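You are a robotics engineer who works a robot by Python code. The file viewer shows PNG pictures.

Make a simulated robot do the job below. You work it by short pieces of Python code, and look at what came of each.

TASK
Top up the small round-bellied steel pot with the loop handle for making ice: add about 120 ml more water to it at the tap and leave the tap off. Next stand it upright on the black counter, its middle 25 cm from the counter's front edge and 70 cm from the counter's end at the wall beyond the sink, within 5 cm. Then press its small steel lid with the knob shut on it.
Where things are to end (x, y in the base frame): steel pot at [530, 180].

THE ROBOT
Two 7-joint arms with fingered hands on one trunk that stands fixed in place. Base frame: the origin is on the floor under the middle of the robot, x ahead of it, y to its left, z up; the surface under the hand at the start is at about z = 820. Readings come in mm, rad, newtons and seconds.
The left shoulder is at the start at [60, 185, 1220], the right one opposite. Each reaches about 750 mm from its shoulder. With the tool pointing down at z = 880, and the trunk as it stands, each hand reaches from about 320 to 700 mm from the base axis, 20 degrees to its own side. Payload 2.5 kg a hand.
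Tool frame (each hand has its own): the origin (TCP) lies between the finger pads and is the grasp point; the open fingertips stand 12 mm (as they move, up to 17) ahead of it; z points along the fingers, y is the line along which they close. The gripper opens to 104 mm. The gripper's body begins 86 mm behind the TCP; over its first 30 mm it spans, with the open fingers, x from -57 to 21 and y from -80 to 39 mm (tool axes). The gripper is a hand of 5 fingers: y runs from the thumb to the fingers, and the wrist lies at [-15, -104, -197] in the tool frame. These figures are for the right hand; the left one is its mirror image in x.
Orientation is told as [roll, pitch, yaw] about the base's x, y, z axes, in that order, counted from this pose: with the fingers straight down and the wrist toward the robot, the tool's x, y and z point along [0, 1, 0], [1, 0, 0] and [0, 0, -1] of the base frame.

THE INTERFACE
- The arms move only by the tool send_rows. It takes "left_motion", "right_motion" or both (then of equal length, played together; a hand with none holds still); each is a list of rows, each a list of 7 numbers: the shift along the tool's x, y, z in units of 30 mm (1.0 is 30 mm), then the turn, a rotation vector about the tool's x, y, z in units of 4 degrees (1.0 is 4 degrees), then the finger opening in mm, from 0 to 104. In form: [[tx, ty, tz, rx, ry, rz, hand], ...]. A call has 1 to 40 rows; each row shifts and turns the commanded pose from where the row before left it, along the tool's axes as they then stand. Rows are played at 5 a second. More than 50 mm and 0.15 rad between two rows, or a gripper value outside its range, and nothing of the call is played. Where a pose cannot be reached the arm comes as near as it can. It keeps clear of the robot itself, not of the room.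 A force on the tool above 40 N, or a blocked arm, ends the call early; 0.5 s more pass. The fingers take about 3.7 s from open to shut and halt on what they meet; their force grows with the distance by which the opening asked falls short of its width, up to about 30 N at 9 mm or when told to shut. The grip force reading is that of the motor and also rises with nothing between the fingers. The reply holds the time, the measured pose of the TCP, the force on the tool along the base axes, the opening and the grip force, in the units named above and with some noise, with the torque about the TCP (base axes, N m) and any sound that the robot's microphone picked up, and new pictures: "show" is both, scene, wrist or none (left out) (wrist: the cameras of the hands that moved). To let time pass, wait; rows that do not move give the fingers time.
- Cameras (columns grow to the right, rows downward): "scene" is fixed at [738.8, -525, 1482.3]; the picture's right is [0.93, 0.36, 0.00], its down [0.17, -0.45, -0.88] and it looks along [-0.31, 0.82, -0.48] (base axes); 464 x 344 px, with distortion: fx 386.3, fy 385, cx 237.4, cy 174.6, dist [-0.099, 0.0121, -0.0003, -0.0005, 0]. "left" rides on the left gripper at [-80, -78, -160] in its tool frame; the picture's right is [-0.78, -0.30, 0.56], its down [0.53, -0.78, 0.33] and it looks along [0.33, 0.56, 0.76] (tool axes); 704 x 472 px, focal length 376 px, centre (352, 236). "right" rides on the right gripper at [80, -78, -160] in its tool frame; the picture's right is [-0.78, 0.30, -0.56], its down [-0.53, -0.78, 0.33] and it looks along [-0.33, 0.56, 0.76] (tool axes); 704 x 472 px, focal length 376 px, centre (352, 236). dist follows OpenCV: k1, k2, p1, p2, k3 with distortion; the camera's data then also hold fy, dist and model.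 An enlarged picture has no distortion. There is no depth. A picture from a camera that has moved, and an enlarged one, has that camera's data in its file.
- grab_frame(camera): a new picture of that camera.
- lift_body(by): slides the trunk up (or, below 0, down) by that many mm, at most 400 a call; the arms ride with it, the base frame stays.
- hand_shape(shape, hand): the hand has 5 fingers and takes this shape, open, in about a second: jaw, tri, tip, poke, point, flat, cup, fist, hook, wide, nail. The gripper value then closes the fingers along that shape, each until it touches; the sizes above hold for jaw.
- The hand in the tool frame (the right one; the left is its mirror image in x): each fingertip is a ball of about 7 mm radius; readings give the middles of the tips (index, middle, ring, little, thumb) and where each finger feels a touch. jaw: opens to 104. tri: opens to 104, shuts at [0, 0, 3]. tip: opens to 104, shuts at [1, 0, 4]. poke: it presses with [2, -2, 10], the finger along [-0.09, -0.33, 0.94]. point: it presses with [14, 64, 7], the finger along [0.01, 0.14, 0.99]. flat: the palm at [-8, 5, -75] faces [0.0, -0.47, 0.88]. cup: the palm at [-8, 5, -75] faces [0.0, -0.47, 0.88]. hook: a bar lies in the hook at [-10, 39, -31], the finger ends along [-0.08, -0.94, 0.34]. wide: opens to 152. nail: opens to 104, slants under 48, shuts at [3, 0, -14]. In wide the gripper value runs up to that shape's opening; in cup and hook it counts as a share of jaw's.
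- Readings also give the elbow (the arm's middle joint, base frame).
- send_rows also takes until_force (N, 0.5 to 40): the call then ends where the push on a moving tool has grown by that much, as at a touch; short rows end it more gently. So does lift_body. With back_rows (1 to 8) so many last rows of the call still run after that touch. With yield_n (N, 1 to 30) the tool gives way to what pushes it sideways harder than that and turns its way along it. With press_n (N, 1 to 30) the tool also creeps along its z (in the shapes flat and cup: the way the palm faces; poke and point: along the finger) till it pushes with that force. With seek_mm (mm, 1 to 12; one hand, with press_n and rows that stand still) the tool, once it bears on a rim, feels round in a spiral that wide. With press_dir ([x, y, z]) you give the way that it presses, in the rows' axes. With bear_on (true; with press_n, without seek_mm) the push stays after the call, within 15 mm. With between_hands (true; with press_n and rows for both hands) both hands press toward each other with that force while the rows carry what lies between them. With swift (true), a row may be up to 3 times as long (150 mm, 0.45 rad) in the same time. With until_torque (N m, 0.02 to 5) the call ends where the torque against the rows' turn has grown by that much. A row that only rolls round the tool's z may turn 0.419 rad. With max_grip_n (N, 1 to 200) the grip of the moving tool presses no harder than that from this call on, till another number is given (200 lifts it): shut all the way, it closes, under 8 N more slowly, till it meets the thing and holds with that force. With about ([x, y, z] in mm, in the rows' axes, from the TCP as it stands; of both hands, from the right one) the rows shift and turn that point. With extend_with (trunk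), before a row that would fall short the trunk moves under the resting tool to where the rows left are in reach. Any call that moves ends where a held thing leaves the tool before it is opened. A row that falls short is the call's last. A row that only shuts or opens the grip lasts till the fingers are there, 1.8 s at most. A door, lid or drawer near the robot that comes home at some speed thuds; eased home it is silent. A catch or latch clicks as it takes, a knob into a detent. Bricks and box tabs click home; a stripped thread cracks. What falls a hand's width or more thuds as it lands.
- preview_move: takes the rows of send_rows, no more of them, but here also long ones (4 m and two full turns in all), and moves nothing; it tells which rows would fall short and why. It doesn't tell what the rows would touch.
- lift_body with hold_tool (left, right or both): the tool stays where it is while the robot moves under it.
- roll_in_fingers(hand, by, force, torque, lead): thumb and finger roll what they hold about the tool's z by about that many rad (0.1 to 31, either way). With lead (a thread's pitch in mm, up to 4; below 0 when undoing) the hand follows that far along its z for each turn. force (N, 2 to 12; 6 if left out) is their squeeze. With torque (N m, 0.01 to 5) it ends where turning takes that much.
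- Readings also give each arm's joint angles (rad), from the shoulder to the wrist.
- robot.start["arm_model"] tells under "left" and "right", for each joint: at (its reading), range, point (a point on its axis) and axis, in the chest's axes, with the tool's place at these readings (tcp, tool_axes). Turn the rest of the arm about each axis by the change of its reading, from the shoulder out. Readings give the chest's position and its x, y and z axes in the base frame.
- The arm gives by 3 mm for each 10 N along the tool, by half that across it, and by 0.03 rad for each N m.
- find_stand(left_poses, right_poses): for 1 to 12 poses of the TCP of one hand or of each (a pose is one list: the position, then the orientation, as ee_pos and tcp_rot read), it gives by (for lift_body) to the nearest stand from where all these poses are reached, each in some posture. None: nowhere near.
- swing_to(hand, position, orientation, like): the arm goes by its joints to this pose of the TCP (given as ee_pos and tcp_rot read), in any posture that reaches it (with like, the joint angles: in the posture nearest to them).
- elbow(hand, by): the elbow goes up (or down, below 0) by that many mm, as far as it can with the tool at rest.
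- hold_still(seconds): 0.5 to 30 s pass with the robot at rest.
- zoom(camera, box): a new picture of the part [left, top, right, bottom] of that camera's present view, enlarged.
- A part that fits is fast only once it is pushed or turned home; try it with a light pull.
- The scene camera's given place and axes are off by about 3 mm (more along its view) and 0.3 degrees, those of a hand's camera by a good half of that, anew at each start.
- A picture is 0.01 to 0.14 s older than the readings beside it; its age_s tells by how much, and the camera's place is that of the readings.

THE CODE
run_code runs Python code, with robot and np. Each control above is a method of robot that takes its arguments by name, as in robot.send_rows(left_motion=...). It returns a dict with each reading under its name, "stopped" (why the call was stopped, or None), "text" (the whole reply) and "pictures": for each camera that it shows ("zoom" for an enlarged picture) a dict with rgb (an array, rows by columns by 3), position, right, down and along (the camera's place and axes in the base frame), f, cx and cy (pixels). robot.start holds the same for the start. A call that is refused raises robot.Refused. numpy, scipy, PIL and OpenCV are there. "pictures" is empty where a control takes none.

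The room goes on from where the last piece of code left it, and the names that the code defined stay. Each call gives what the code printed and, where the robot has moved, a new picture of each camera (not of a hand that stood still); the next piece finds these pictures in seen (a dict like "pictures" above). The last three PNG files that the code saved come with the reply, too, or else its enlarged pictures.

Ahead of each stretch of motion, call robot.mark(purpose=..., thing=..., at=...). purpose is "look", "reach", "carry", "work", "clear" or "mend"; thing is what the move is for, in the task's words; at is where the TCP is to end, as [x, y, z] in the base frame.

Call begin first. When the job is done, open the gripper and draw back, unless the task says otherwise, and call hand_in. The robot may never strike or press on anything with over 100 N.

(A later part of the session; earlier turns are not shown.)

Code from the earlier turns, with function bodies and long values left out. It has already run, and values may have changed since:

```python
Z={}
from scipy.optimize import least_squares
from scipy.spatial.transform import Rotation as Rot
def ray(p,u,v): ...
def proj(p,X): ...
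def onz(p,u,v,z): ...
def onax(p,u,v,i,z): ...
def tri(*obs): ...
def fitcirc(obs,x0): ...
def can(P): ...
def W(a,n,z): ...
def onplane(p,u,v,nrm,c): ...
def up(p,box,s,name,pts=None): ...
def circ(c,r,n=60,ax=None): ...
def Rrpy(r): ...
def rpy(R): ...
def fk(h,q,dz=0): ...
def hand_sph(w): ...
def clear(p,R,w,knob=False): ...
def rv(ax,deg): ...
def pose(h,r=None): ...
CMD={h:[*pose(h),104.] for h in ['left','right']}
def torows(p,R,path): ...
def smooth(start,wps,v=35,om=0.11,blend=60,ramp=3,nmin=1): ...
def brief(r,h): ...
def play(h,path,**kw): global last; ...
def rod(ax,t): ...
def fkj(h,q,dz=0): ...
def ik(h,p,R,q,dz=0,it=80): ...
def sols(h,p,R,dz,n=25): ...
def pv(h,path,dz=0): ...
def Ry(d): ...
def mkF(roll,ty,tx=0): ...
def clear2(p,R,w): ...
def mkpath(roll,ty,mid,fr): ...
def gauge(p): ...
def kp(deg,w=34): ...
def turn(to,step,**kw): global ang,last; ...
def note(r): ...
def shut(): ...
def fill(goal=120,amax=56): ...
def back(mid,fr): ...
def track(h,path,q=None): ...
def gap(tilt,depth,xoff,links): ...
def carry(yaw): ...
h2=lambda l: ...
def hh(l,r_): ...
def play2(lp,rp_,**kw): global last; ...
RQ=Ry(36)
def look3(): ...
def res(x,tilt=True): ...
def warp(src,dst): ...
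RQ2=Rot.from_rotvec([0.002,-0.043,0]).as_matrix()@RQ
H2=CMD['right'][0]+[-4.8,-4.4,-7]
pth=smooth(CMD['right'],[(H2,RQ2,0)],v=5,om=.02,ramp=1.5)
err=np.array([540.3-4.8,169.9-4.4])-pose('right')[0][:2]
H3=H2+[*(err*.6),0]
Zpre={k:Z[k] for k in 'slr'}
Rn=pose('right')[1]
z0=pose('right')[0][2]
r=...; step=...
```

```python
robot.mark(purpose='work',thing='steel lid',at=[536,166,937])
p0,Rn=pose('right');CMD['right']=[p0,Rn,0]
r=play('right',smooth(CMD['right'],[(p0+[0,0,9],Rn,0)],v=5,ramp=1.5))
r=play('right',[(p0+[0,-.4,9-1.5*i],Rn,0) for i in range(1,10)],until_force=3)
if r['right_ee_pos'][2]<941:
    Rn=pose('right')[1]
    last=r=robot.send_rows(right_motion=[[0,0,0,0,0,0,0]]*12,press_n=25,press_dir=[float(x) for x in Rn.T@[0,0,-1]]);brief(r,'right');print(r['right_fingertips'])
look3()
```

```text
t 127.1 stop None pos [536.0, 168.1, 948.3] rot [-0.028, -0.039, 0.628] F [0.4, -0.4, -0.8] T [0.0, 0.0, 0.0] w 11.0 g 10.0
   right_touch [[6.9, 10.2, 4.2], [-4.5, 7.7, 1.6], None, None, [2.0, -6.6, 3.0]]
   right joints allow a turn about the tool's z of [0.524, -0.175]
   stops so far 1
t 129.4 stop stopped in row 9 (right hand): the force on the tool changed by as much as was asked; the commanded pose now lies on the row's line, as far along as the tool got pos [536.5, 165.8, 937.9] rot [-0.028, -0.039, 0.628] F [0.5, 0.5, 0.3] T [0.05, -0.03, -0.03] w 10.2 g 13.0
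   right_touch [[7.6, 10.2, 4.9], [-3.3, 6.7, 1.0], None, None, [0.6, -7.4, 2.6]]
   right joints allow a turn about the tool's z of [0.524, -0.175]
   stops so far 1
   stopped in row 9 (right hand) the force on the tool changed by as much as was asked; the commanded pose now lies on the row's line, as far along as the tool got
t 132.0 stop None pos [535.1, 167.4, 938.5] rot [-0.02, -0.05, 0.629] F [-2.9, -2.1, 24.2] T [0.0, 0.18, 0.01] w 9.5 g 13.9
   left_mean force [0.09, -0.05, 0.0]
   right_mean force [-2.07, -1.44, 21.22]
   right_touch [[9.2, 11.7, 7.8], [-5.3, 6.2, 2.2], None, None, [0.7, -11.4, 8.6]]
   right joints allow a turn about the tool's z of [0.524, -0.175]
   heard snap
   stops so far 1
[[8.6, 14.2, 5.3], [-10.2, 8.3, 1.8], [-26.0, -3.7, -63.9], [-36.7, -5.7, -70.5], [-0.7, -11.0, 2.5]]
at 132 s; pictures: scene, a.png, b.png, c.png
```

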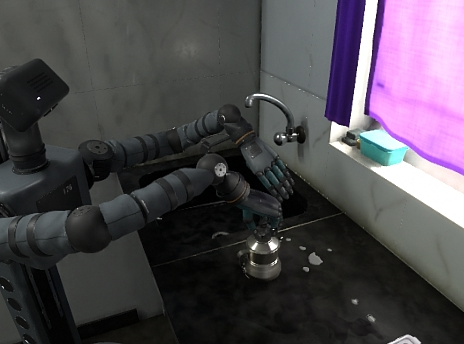

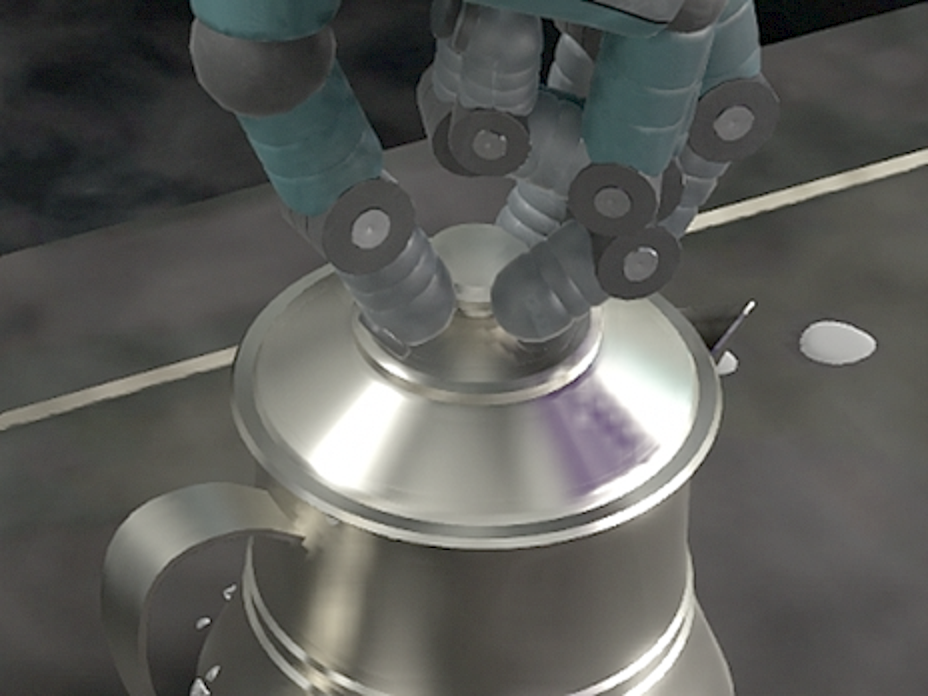

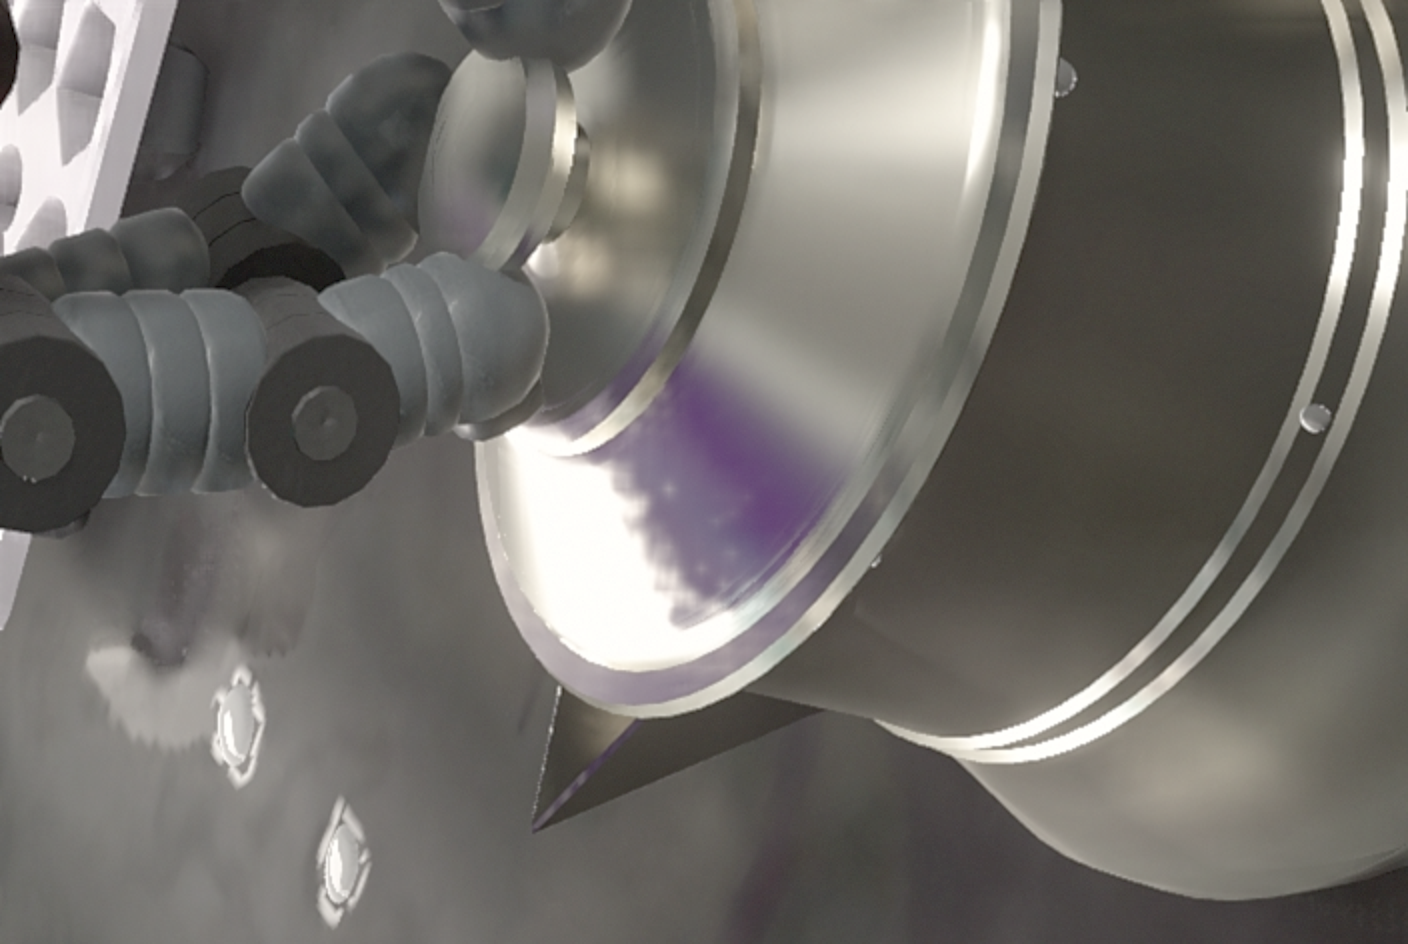

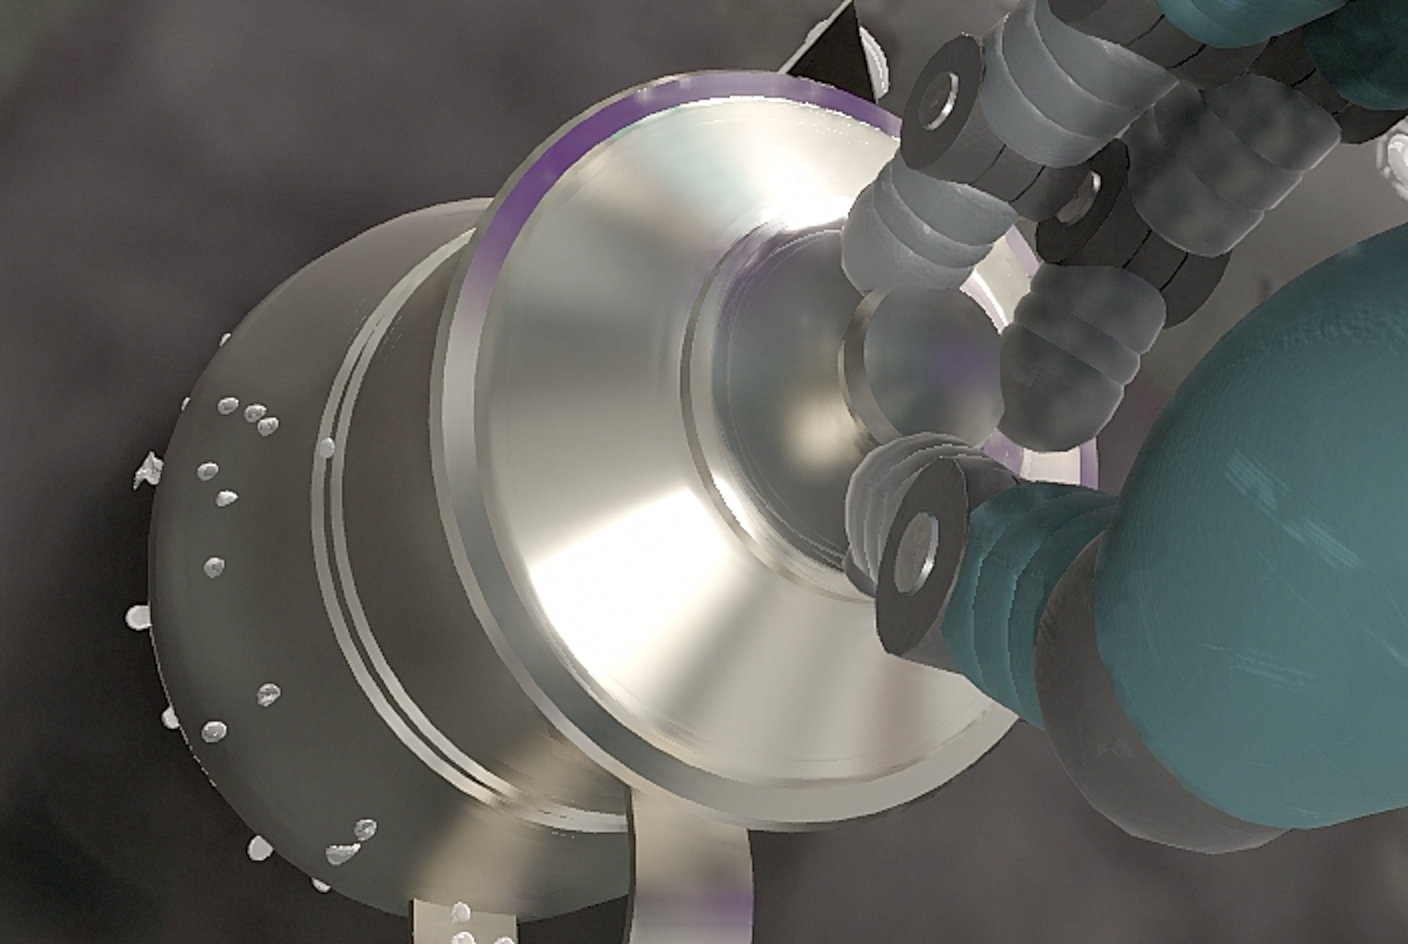

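```python
Rn=pose('right')[1];z0=pose('right')[0][2];step=11.5
for i in range(7):
    n=3 if step>5 else 1
    d=[float(x) for x in Rn.T@[0,0,step/n]/30]
    last=r=robot.send_rows(right_motion=[d+[0,0,0,0]]*n+[[0]*7]*3)
    fz=(2*r['right_mean force'][2]+r['right_ft_force'][2])/3;print(step,r['right_ee_pos'],r['right_mean force'],r['right_ft_force'],r['right_ft_torque'],r['right_width'],r.get('heard'),r['stopped'])
    if fz<-1.7 or r['right_ee_pos'][2]>z0+4 or r['stopped'] or r.get('heard'): break
    step=float(np.clip((fz+2)*.45,.5,4))
CMD['right']=[*pose('right'),0]
Z['l']=robot.zoom(camera='left',box=[310,0,505,130])['pictures']['zoom']
```

```text
11.5 [535.4, 167.3, 938.9] [0.03, -0.51, 6.52] [-1.1, 1.3, 5.4] [0.06, 0.07, -0.01] 8.3 None None
3.665999999999999 [536.3, 166.7, 937.7] [0.06, 0.23, -0.14] [-0.1, 0.2, -0.7] [0.01, 0.01, -0.03] 8.2 None None
0.753 [536.9, 168.3, 940.4] [-0.07, -0.33, -0.99] [0.2, 0.1, 0.2] [0.05, 0.03, 0.01] 8.4 pop None
at 135 s; pictures: scene, 275_zoom.png
```

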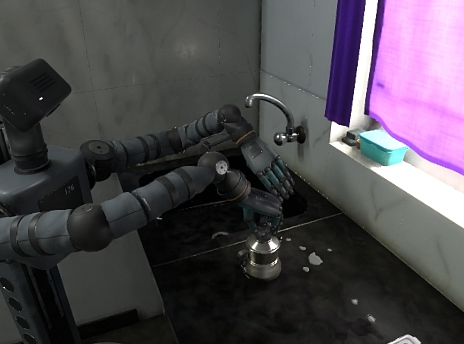

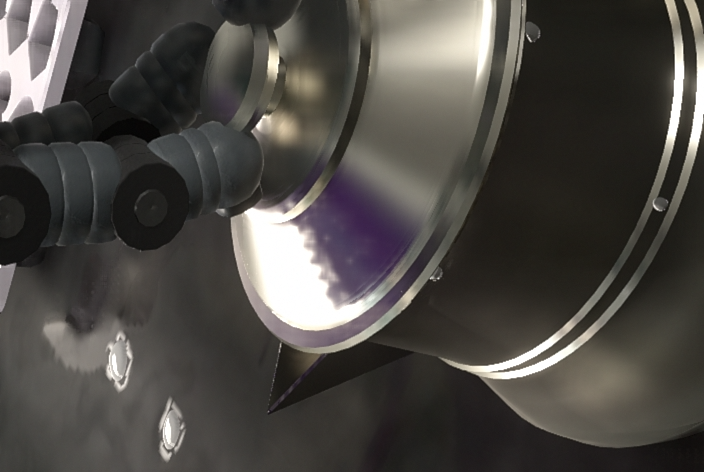

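```python
robot.mark(purpose='work',thing='steel lid',at=[536,166,937])
p0,Rn=pose('right');CMD['right']=[p0,Rn,0]
r=play('right',smooth(CMD['right'],[(p0+[0,-.5,8],Rn,0)],v=5,ramp=1.5))
r=play('right',[(p0+[0,-1,8-1.5*i],Rn,0) for i in range(1,10)],until_force=3)
if r['right_ee_pos'][2]<941.5:
    Rn=pose('right')[1]
    last=r=robot.send_rows(right_motion=[[0,0,0,0,0,0,0]]*14,press_n=28,press_dir=[float(x) for x in Rn.T@[0,0,-1]]);brief(r,'right');print(r['right_fingertips'])
look3()
```

```text
t 136.0 stop None pos [536.8, 165.6, 948.0] rot [-0.026, -0.038, 0.632] F [-0.6, 0.8, -0.4] T [0.06, 0.02, -0.03] w 7.8 g 9.6
   right_touch [[7.1, 10.5, 5.5], [-4.9, 5.1, 1.8], None, None, [1.6, -6.2, 3.5]]
   right joints allow a turn about the tool's z of [0.524, -0.175]
   stops so far 1
t 138.0 stop stopped in row 7 (right hand): the force on the tool changed by as much as was asked; the commanded pose now lies on the row's line, as far along as the tool got pos [536.9, 163.7, 941.1] rot [-0.026, -0.038, 0.632] F [-0.7, 0.4, 1.4] T [0.01, 0.02, -0.04] w 7.1 g 12.2
   right_touch [[8.9, 10.1, 5.2], [-3.8, 4.9, 2.2], None, None, [1.1, -6.4, 3.4]]
   right joints allow a turn about the tool's z of [0.524, -0.175]
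   stops so far 1
   stopped in row 7 (right hand) the force on the tool changed by as much as was asked; the commanded pose now lies on the row's line, as far along as the tool got
t 141.0 stop None pos [535.7, 164.9, 939.2] rot [-0.024, -0.048, 0.629] F [-3.1, -2.4, 27.5] T [-0.16, 0.32, -0.03] w 7.9 g 14.1
   left_mean force [0.06, 0.08, 0.01]
   right_mean force [-2.24, -1.23, 24.09]
   right_touch [[8.4, 11.2, 5.0], [-4.2, 4.8, 1.3], None, None, [1.1, -10.0, 8.2]]
   right joints allow a turn about the tool's z of [0.524, -0.175]
   stops so far 1
[[11.2, 14.7, 6.1], [-8.9, 7.7, 1.9], [-26.0, -3.7, -63.9], [-36.7, -5.7, -70.5], [-1.0, -8.9, 1.4]]
at 141 s; pictures: scene, a.png, b.png, c.png
```

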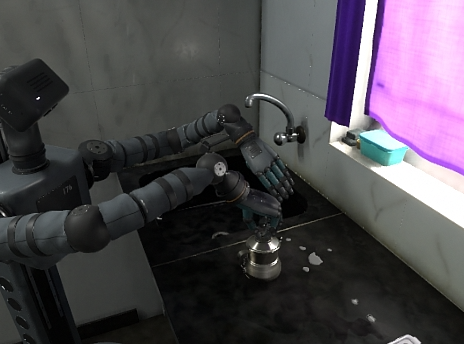

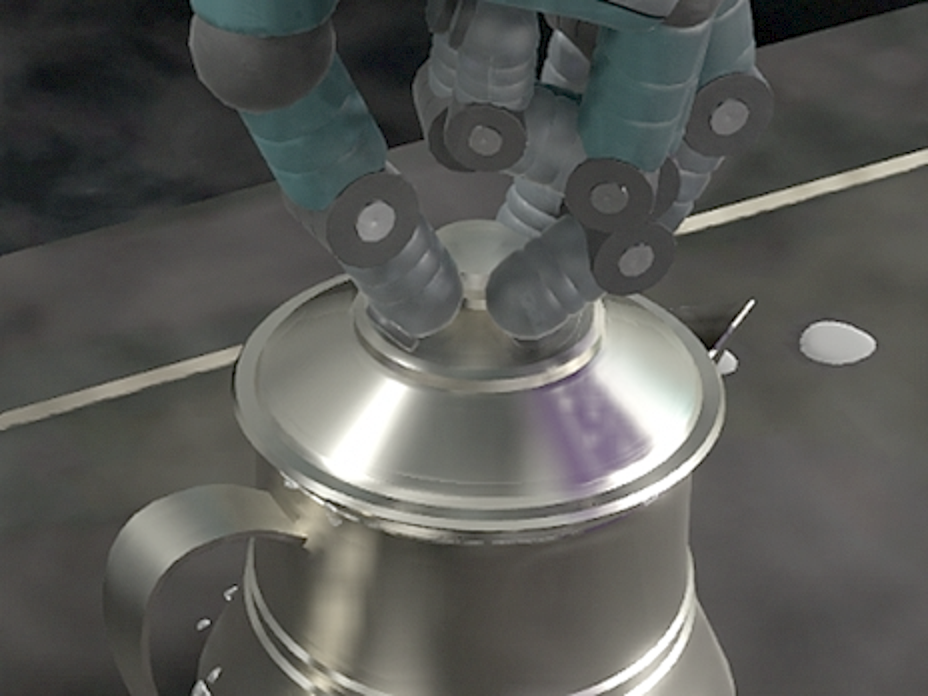

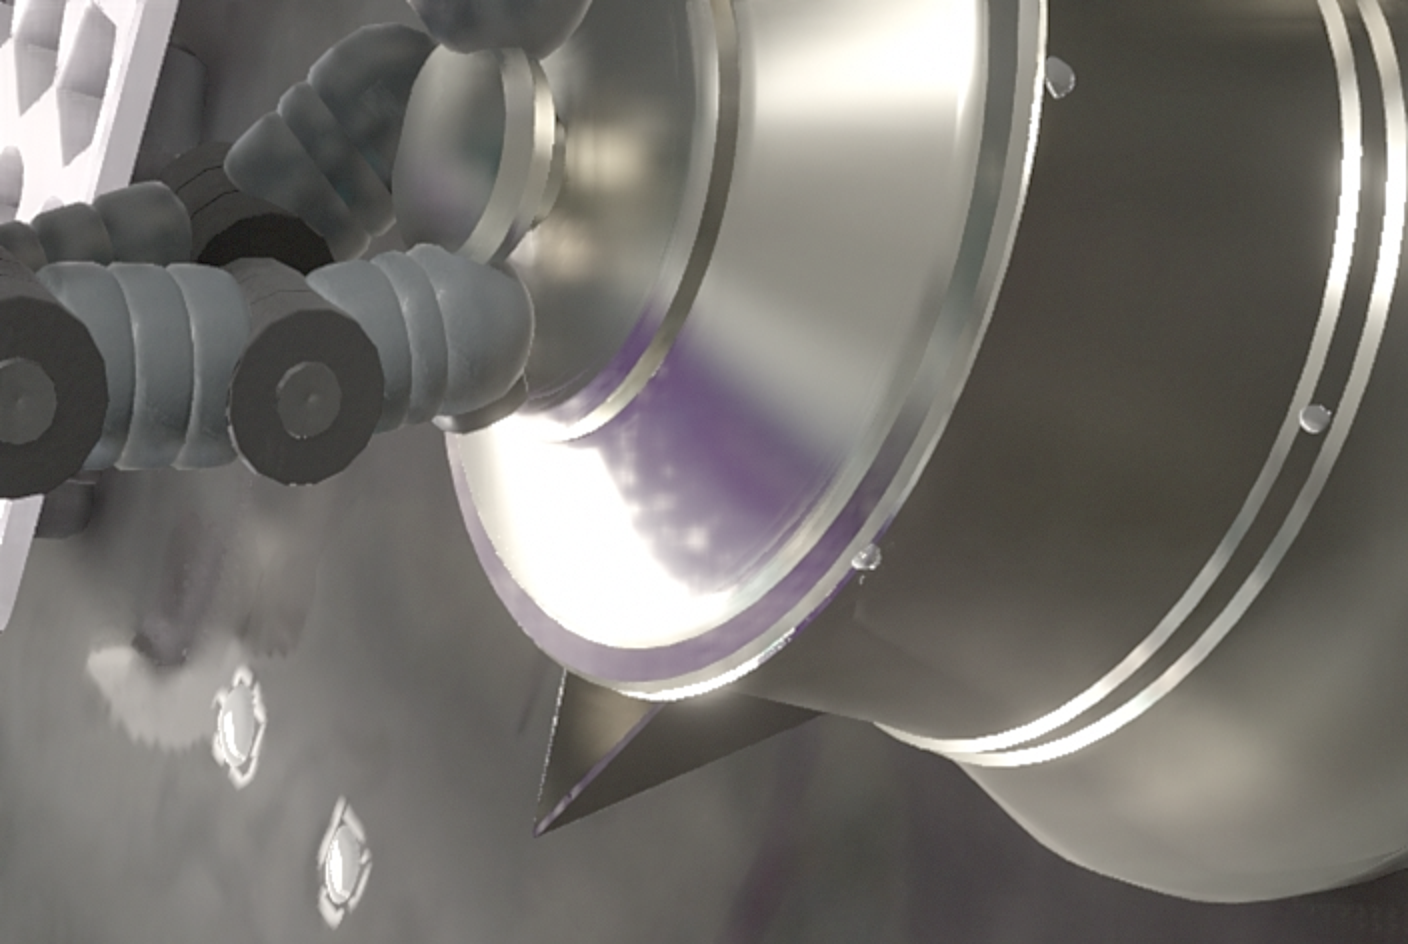

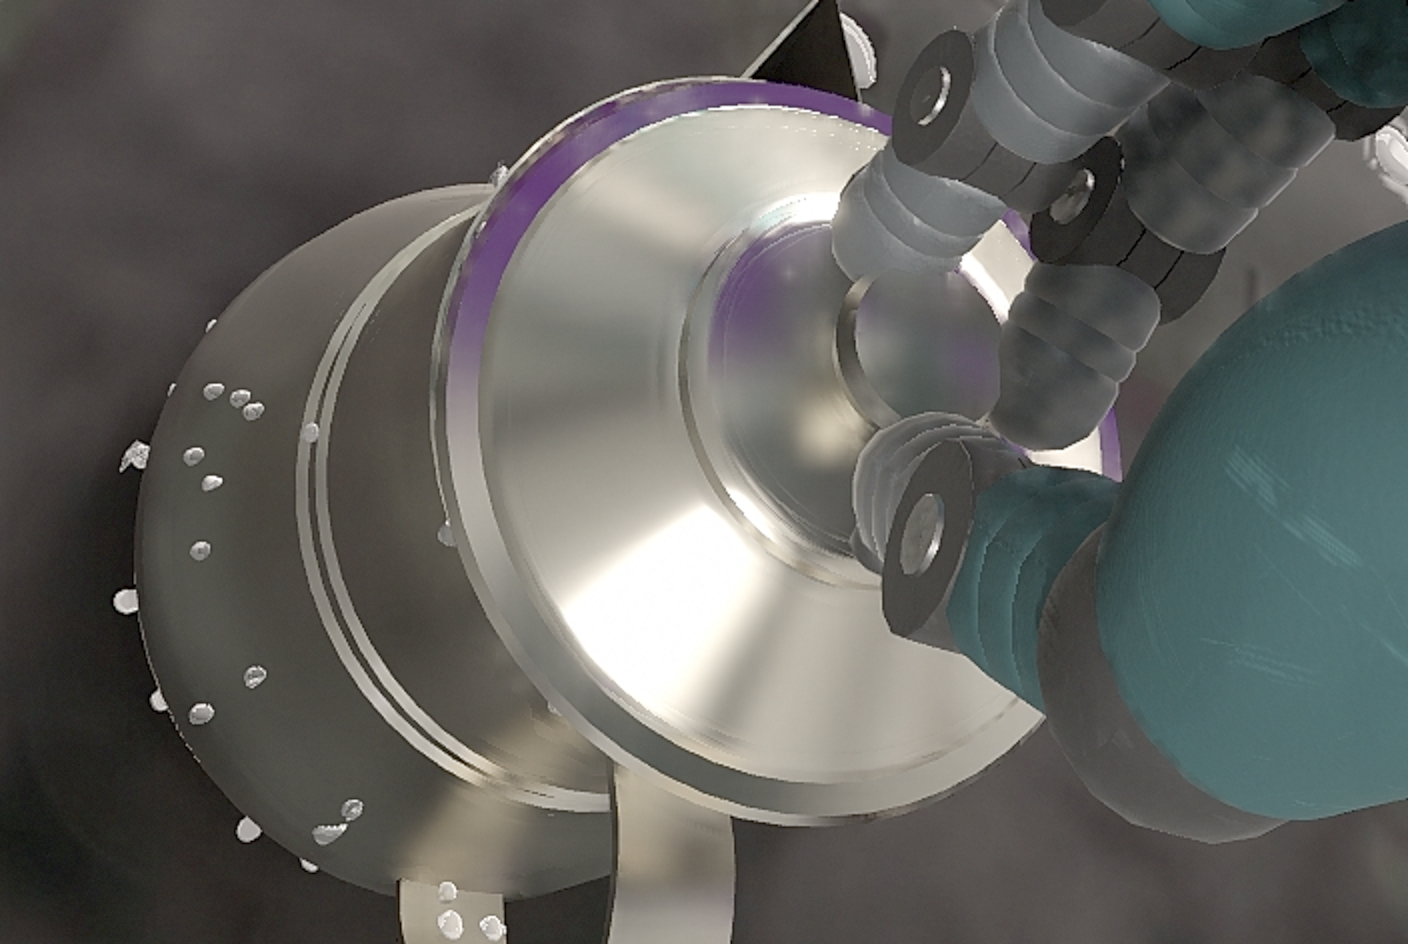

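```python
lo={'s':h2([(240,415),(280,468),(340,503),(420,526),(500,531),(580,522),(650,497),(700,460),(724,415)]),
'l':h2([(640,696),(720,674),(810,606),(900,497),(960,370),(1000,245),(1028,110)]),
'r':h2([(600,111),(520,172),(462,270),(441,400),(460,540),(510,655),(590,752),(690,808),(800,828)])}
hi={'s':h2([(238,360),(275,305),(335,274),(660,303),(705,350)]),
'l':h2([(449,450),(470,540),(510,615),(570,668),(640,682),(720,655),(800,590),(880,490),(940,370),(980,245),(1008,110),(1017,10)]),
'r':h2([(720,83),(800,88),(880,114),(1115,430),(1121,470),(1030,722),(930,795),(810,815),(690,790),(590,725),(500,605),(452,480),(452,330),(520,180)])}
cams={k:dict(Z[k]) for k in 'slr'}
s=least_squares(res,[536,168,909,40.3,0,0,2]);print(s.x,np.std(s.fun))
print('knob',tri((cams['l'],449/2,152/2),(cams['r'],930/2,352/2)))
print('spout now',tri((cams['s'],753/2,300/2),(cams['l'],536/2,836/2)),'before',tri((Zpre['s'],749/2,308/2),(Zpre['l'],537/2,804/2)))
print('handle root now',onz(cams['s'],305/2,542/2,896),'before',onz(Zpre['s'],290/2,536/2,896))
```

```text
[538.544 166.622 911.728  40.702  -0.032   0.071   1.545] 1.045696862568725
knob (array([537.6, 169.4, 937.7]), [1.0, 1.0])
spout now (array([574.1, 212. , 905.3]), [1.2, 1.2]) before (array([573.4, 210. , 904.3]), [0.4, 0.4])
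handle root now [519.758 135.106 896.   ] before [517.001 135.632 896.   ]
at 141 s; pictures: none, as the robot has not moved
```

```python
robot.mark(purpose='mend',thing='steel lid',at=[536,166,938])
Rn=pose('right')[1]
def rel(d,rot=(0,0,0),w=0): return [float(x) for x in [*(Rn.T@d/30),*(np.degrees(Rn.T@rot)/4),w]]
last=r=robot.send_rows(right_motion=[rel([0,0,6]),rel([0,0,6]),rel([0,0,4.5]),rel([-.2,.8,2],[.022,.01,0]),rel([-.2,.8,0],[.022,.01,0])]);brief(r,'right')
last=r=robot.send_rows(right_motion=[rel([0,0,-1.2])]*8,until_force=4);brief(r,'right')
look3()
```

```text
t 142.3 stop None pos [535.4, 165.7, 941.3] rot [0.019, -0.048, 0.627] F [0.5, -0.1, -0.3] T [-0.04, -0.02, -0.01] w 6.8 g 9.6
   right_touch [[9.5, 10.8, 4.9], [-3.9, 4.7, 2.0], None, None, [1.1, -5.8, 2.4]]
   right joints allow a turn about the tool's z of [0.698, -0.175]
   stops so far 1
t 143.9 stop stopped in row 5 (right hand): the force on the tool changed by as much as was asked; the commanded pose now lies on the row's line, as far along as the tool got pos [537.0, 167.1, 937.9] rot [0.021, -0.05, 0.627] F [1.0, -1.5, 1.2] T [0.03, 0.02, -0.03] w 6.6 g 11.5
   right_touch [[8.1, 10.9, 4.8], [-4.2, 5.3, 1.6], None, None, [0.6, -6.0, 4.3]]
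   right joints allow a turn about the tool's z of [0.698, -0.175]
   stops so far 1
   stopped in row 5 (right hand) the force on the tool changed by as much as was asked; the commanded pose now lies on the row's line, as far along as the tool got
at 144 s; pictures: scene, a.png, b.png, c.png
```

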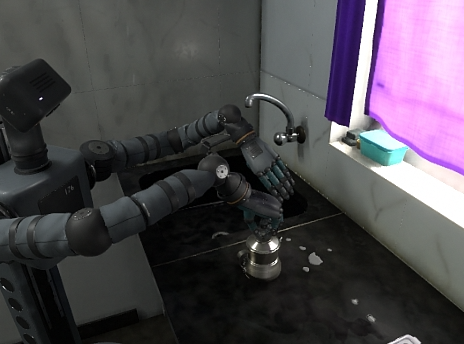

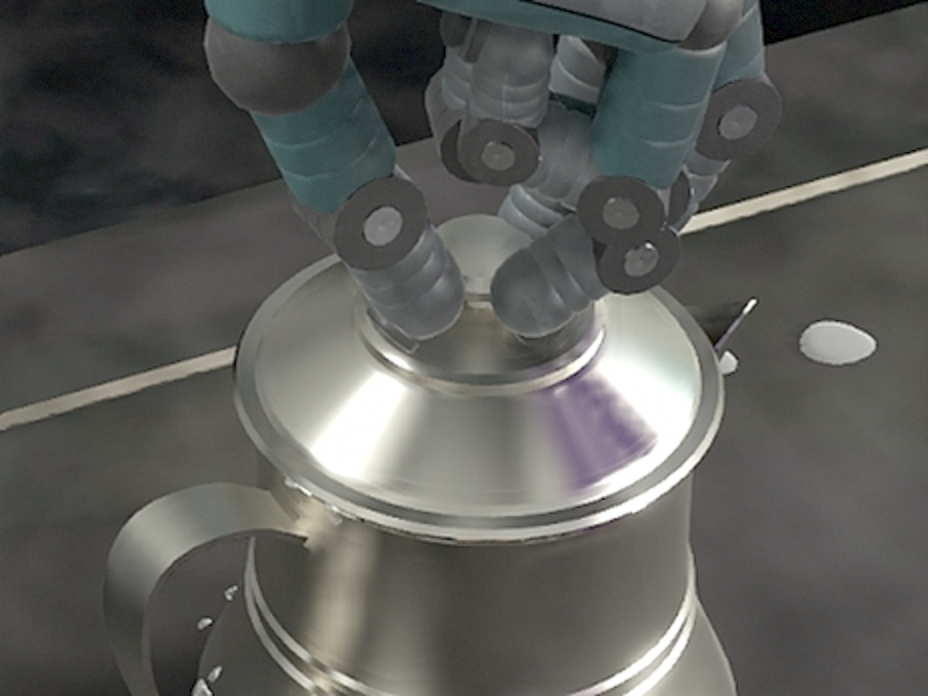

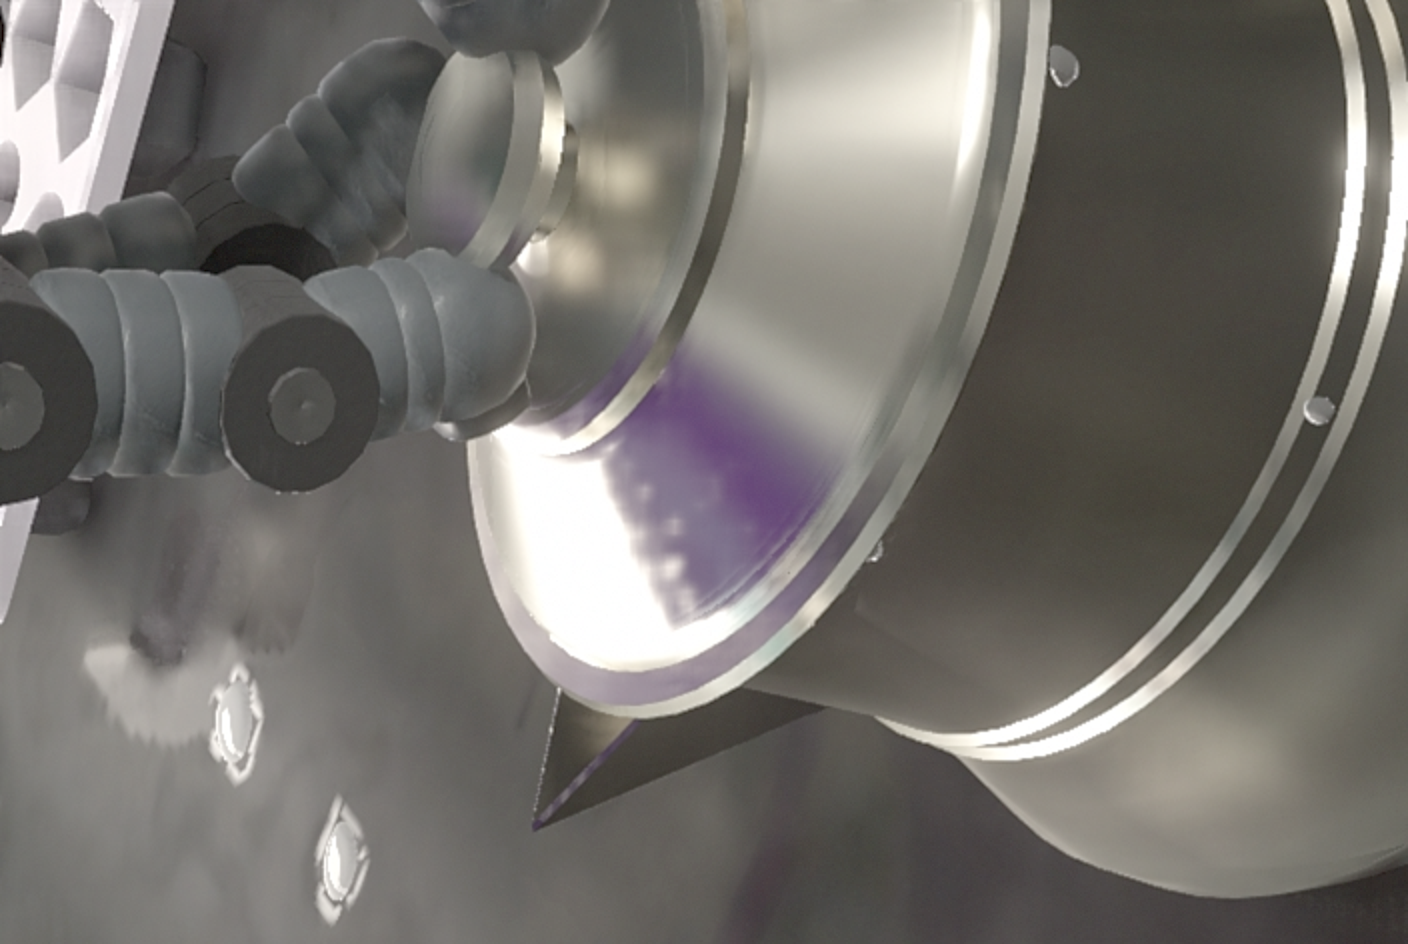

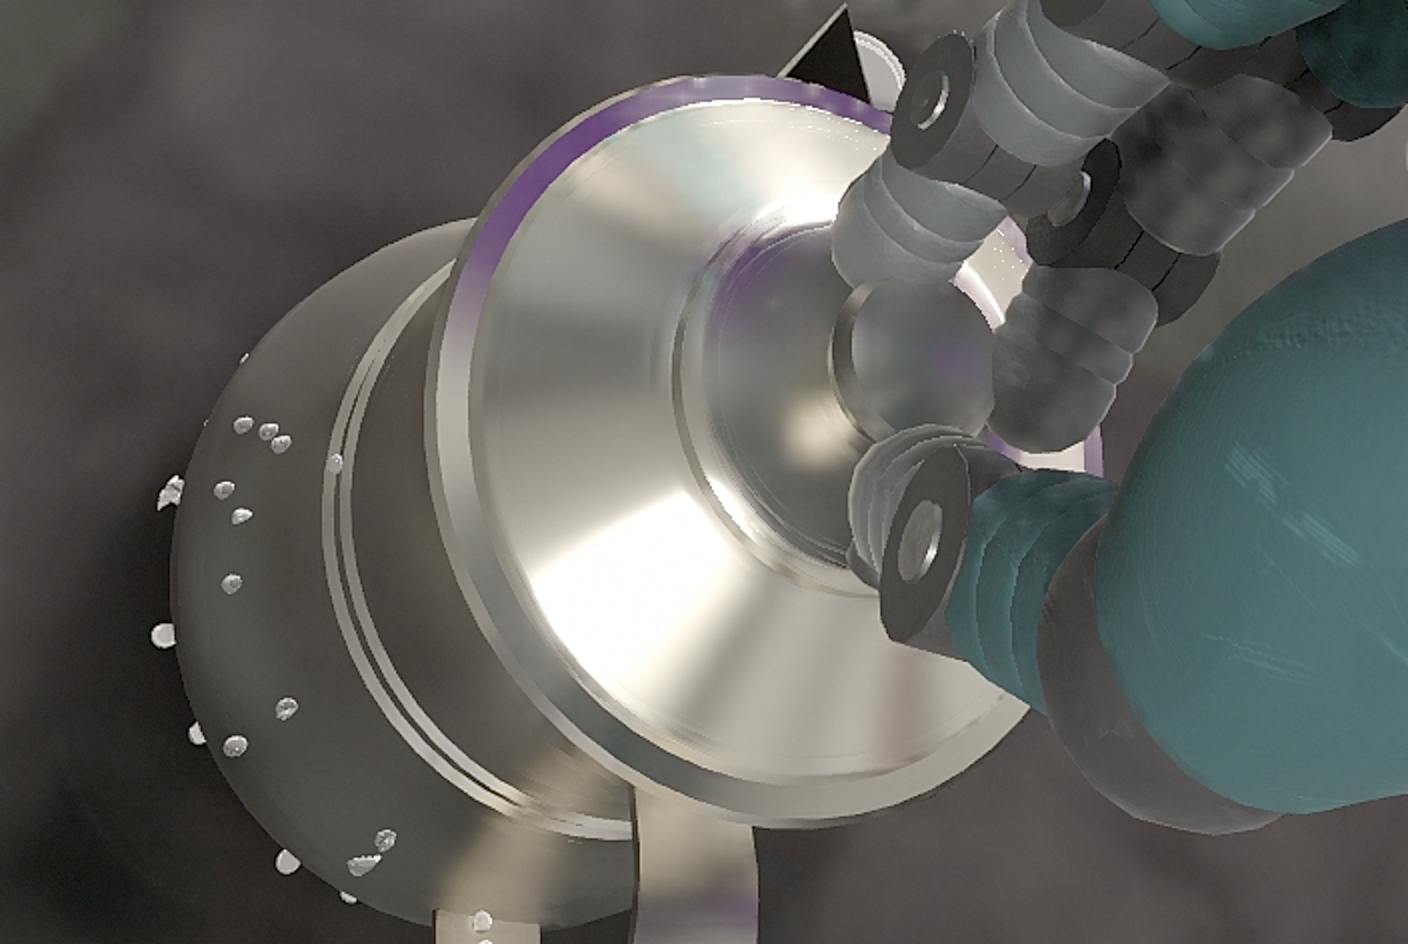

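```python
robot.mark(purpose='work',thing='steel lid',at=[536,167,937])
Zloose={k:Z[k] for k in 'slr'}
Rn=pose('right')[1]
last=r=robot.send_rows(right_motion=[[0,0,0,0,0,0,0]]*12,press_n=25,press_dir=[float(x) for x in Rn.T@[0,0,-1]]);brief(r,'right');print(r['right_fingertips'])
look3();Zsnap={k:Z[k] for k in 'slr'}
```

```text
t 146.5 stop None pos [534.9, 166.9, 937.2] rot [0.026, -0.059, 0.627] F [-2.1, -4.9, 25.2] T [-0.07, 0.25, -0.03] w 8.1 g 14.5
   left_mean force [0.13, -0.24, -0.07]
   right_mean force [-1.86, -3.92, 21.3]
   right_touch [[6.8, 12.0, 7.4], [-4.4, 5.5, 2.5], None, None, [1.2, -11.0, 7.6]]
   right joints allow a turn about the tool's z of [0.698, -0.175]
   heard snap
   stops so far 1
[[9.0, 14.3, 5.1], [-10.4, 6.7, 2.1], [-26.0, -3.7, -63.9], [-36.7, -5.7, -70.5], [-2.0, -9.6, 2.5]]
at 147 s; pictures: scene, a.png, b.png, c.png
```

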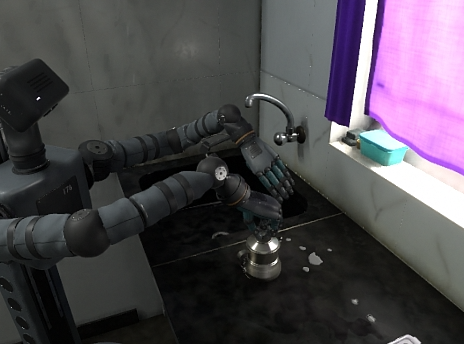

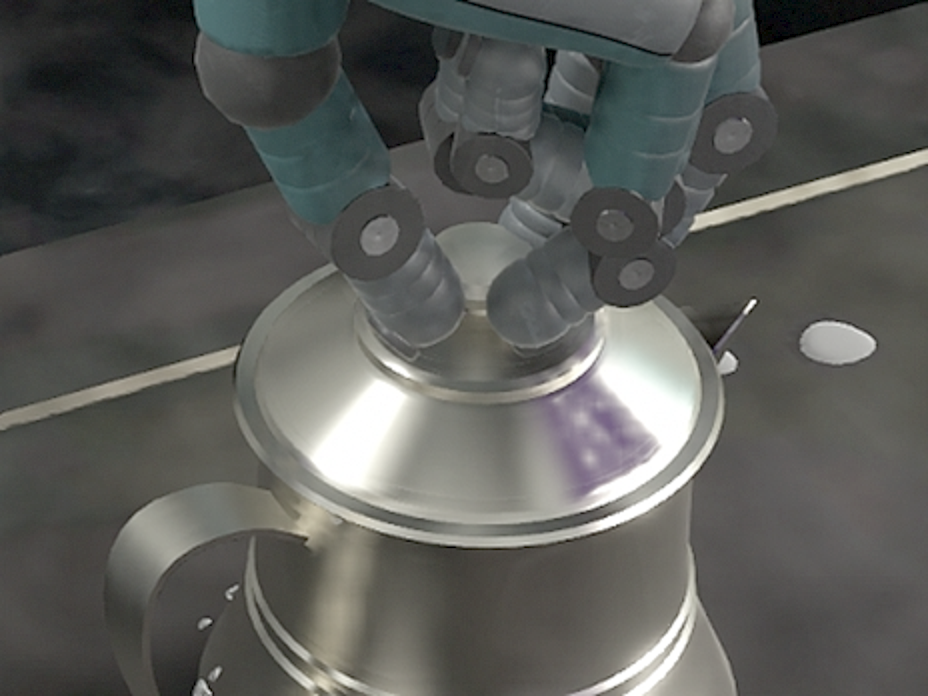

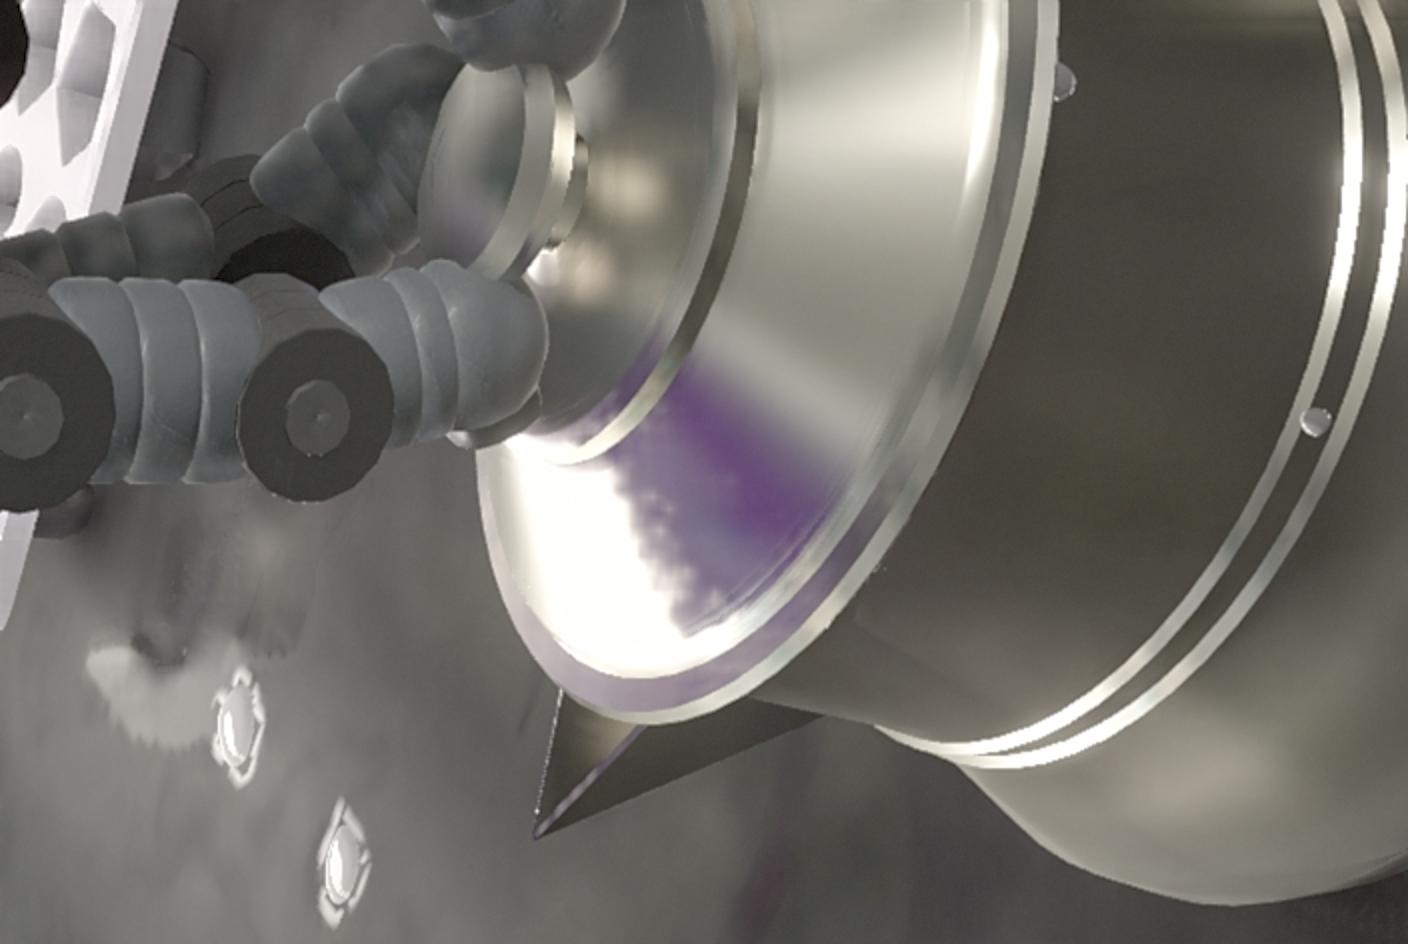

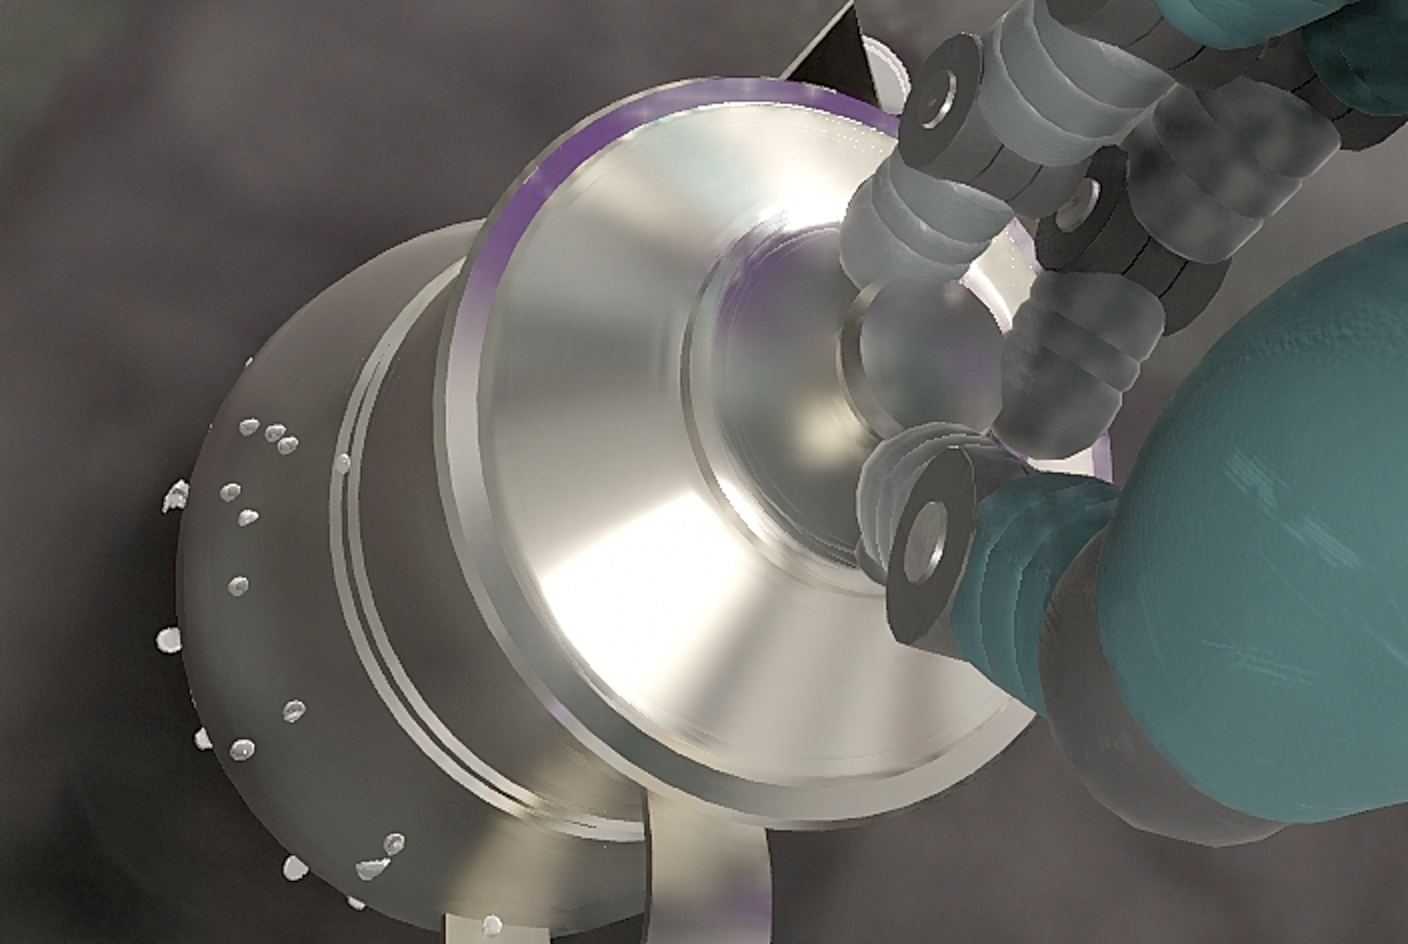

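```python
robot.mark(purpose='clear',thing='steel lid',at=[470,60,1030])
Rn=pose('right')[1]
last=r=robot.send_rows(right_motion=[rel([0,-.2,4])]*3+[rel([0,0,0],w=45)]*5);brief(r,'right');print(r['right_fingertips'])
look3()
```

```text
t 149.2 stop None pos [535.4, 166.1, 934.6] rot [0.018, -0.05, 0.628] F [0.4, -0.6, -0.2] T [0.01, -0.02, -0.02] w 46.0 g 0.2
   left_mean force [-0.12, -0.1, -0.24]
   right_mean force [0.11, -0.09, 0.07]
   right joints allow a turn about the tool's z of [0.698, -0.175]
   stops so far 1
[[9.2, 28.9, 4.4], [-9.6, 30.2, 4.1], [-25.0, -7.4, -54.8], [-36.8, -8.5, -62.0], [-0.1, -30.8, 3.3]]
at 149 s; pictures: scene, right, a.png, b.png, c.png
```

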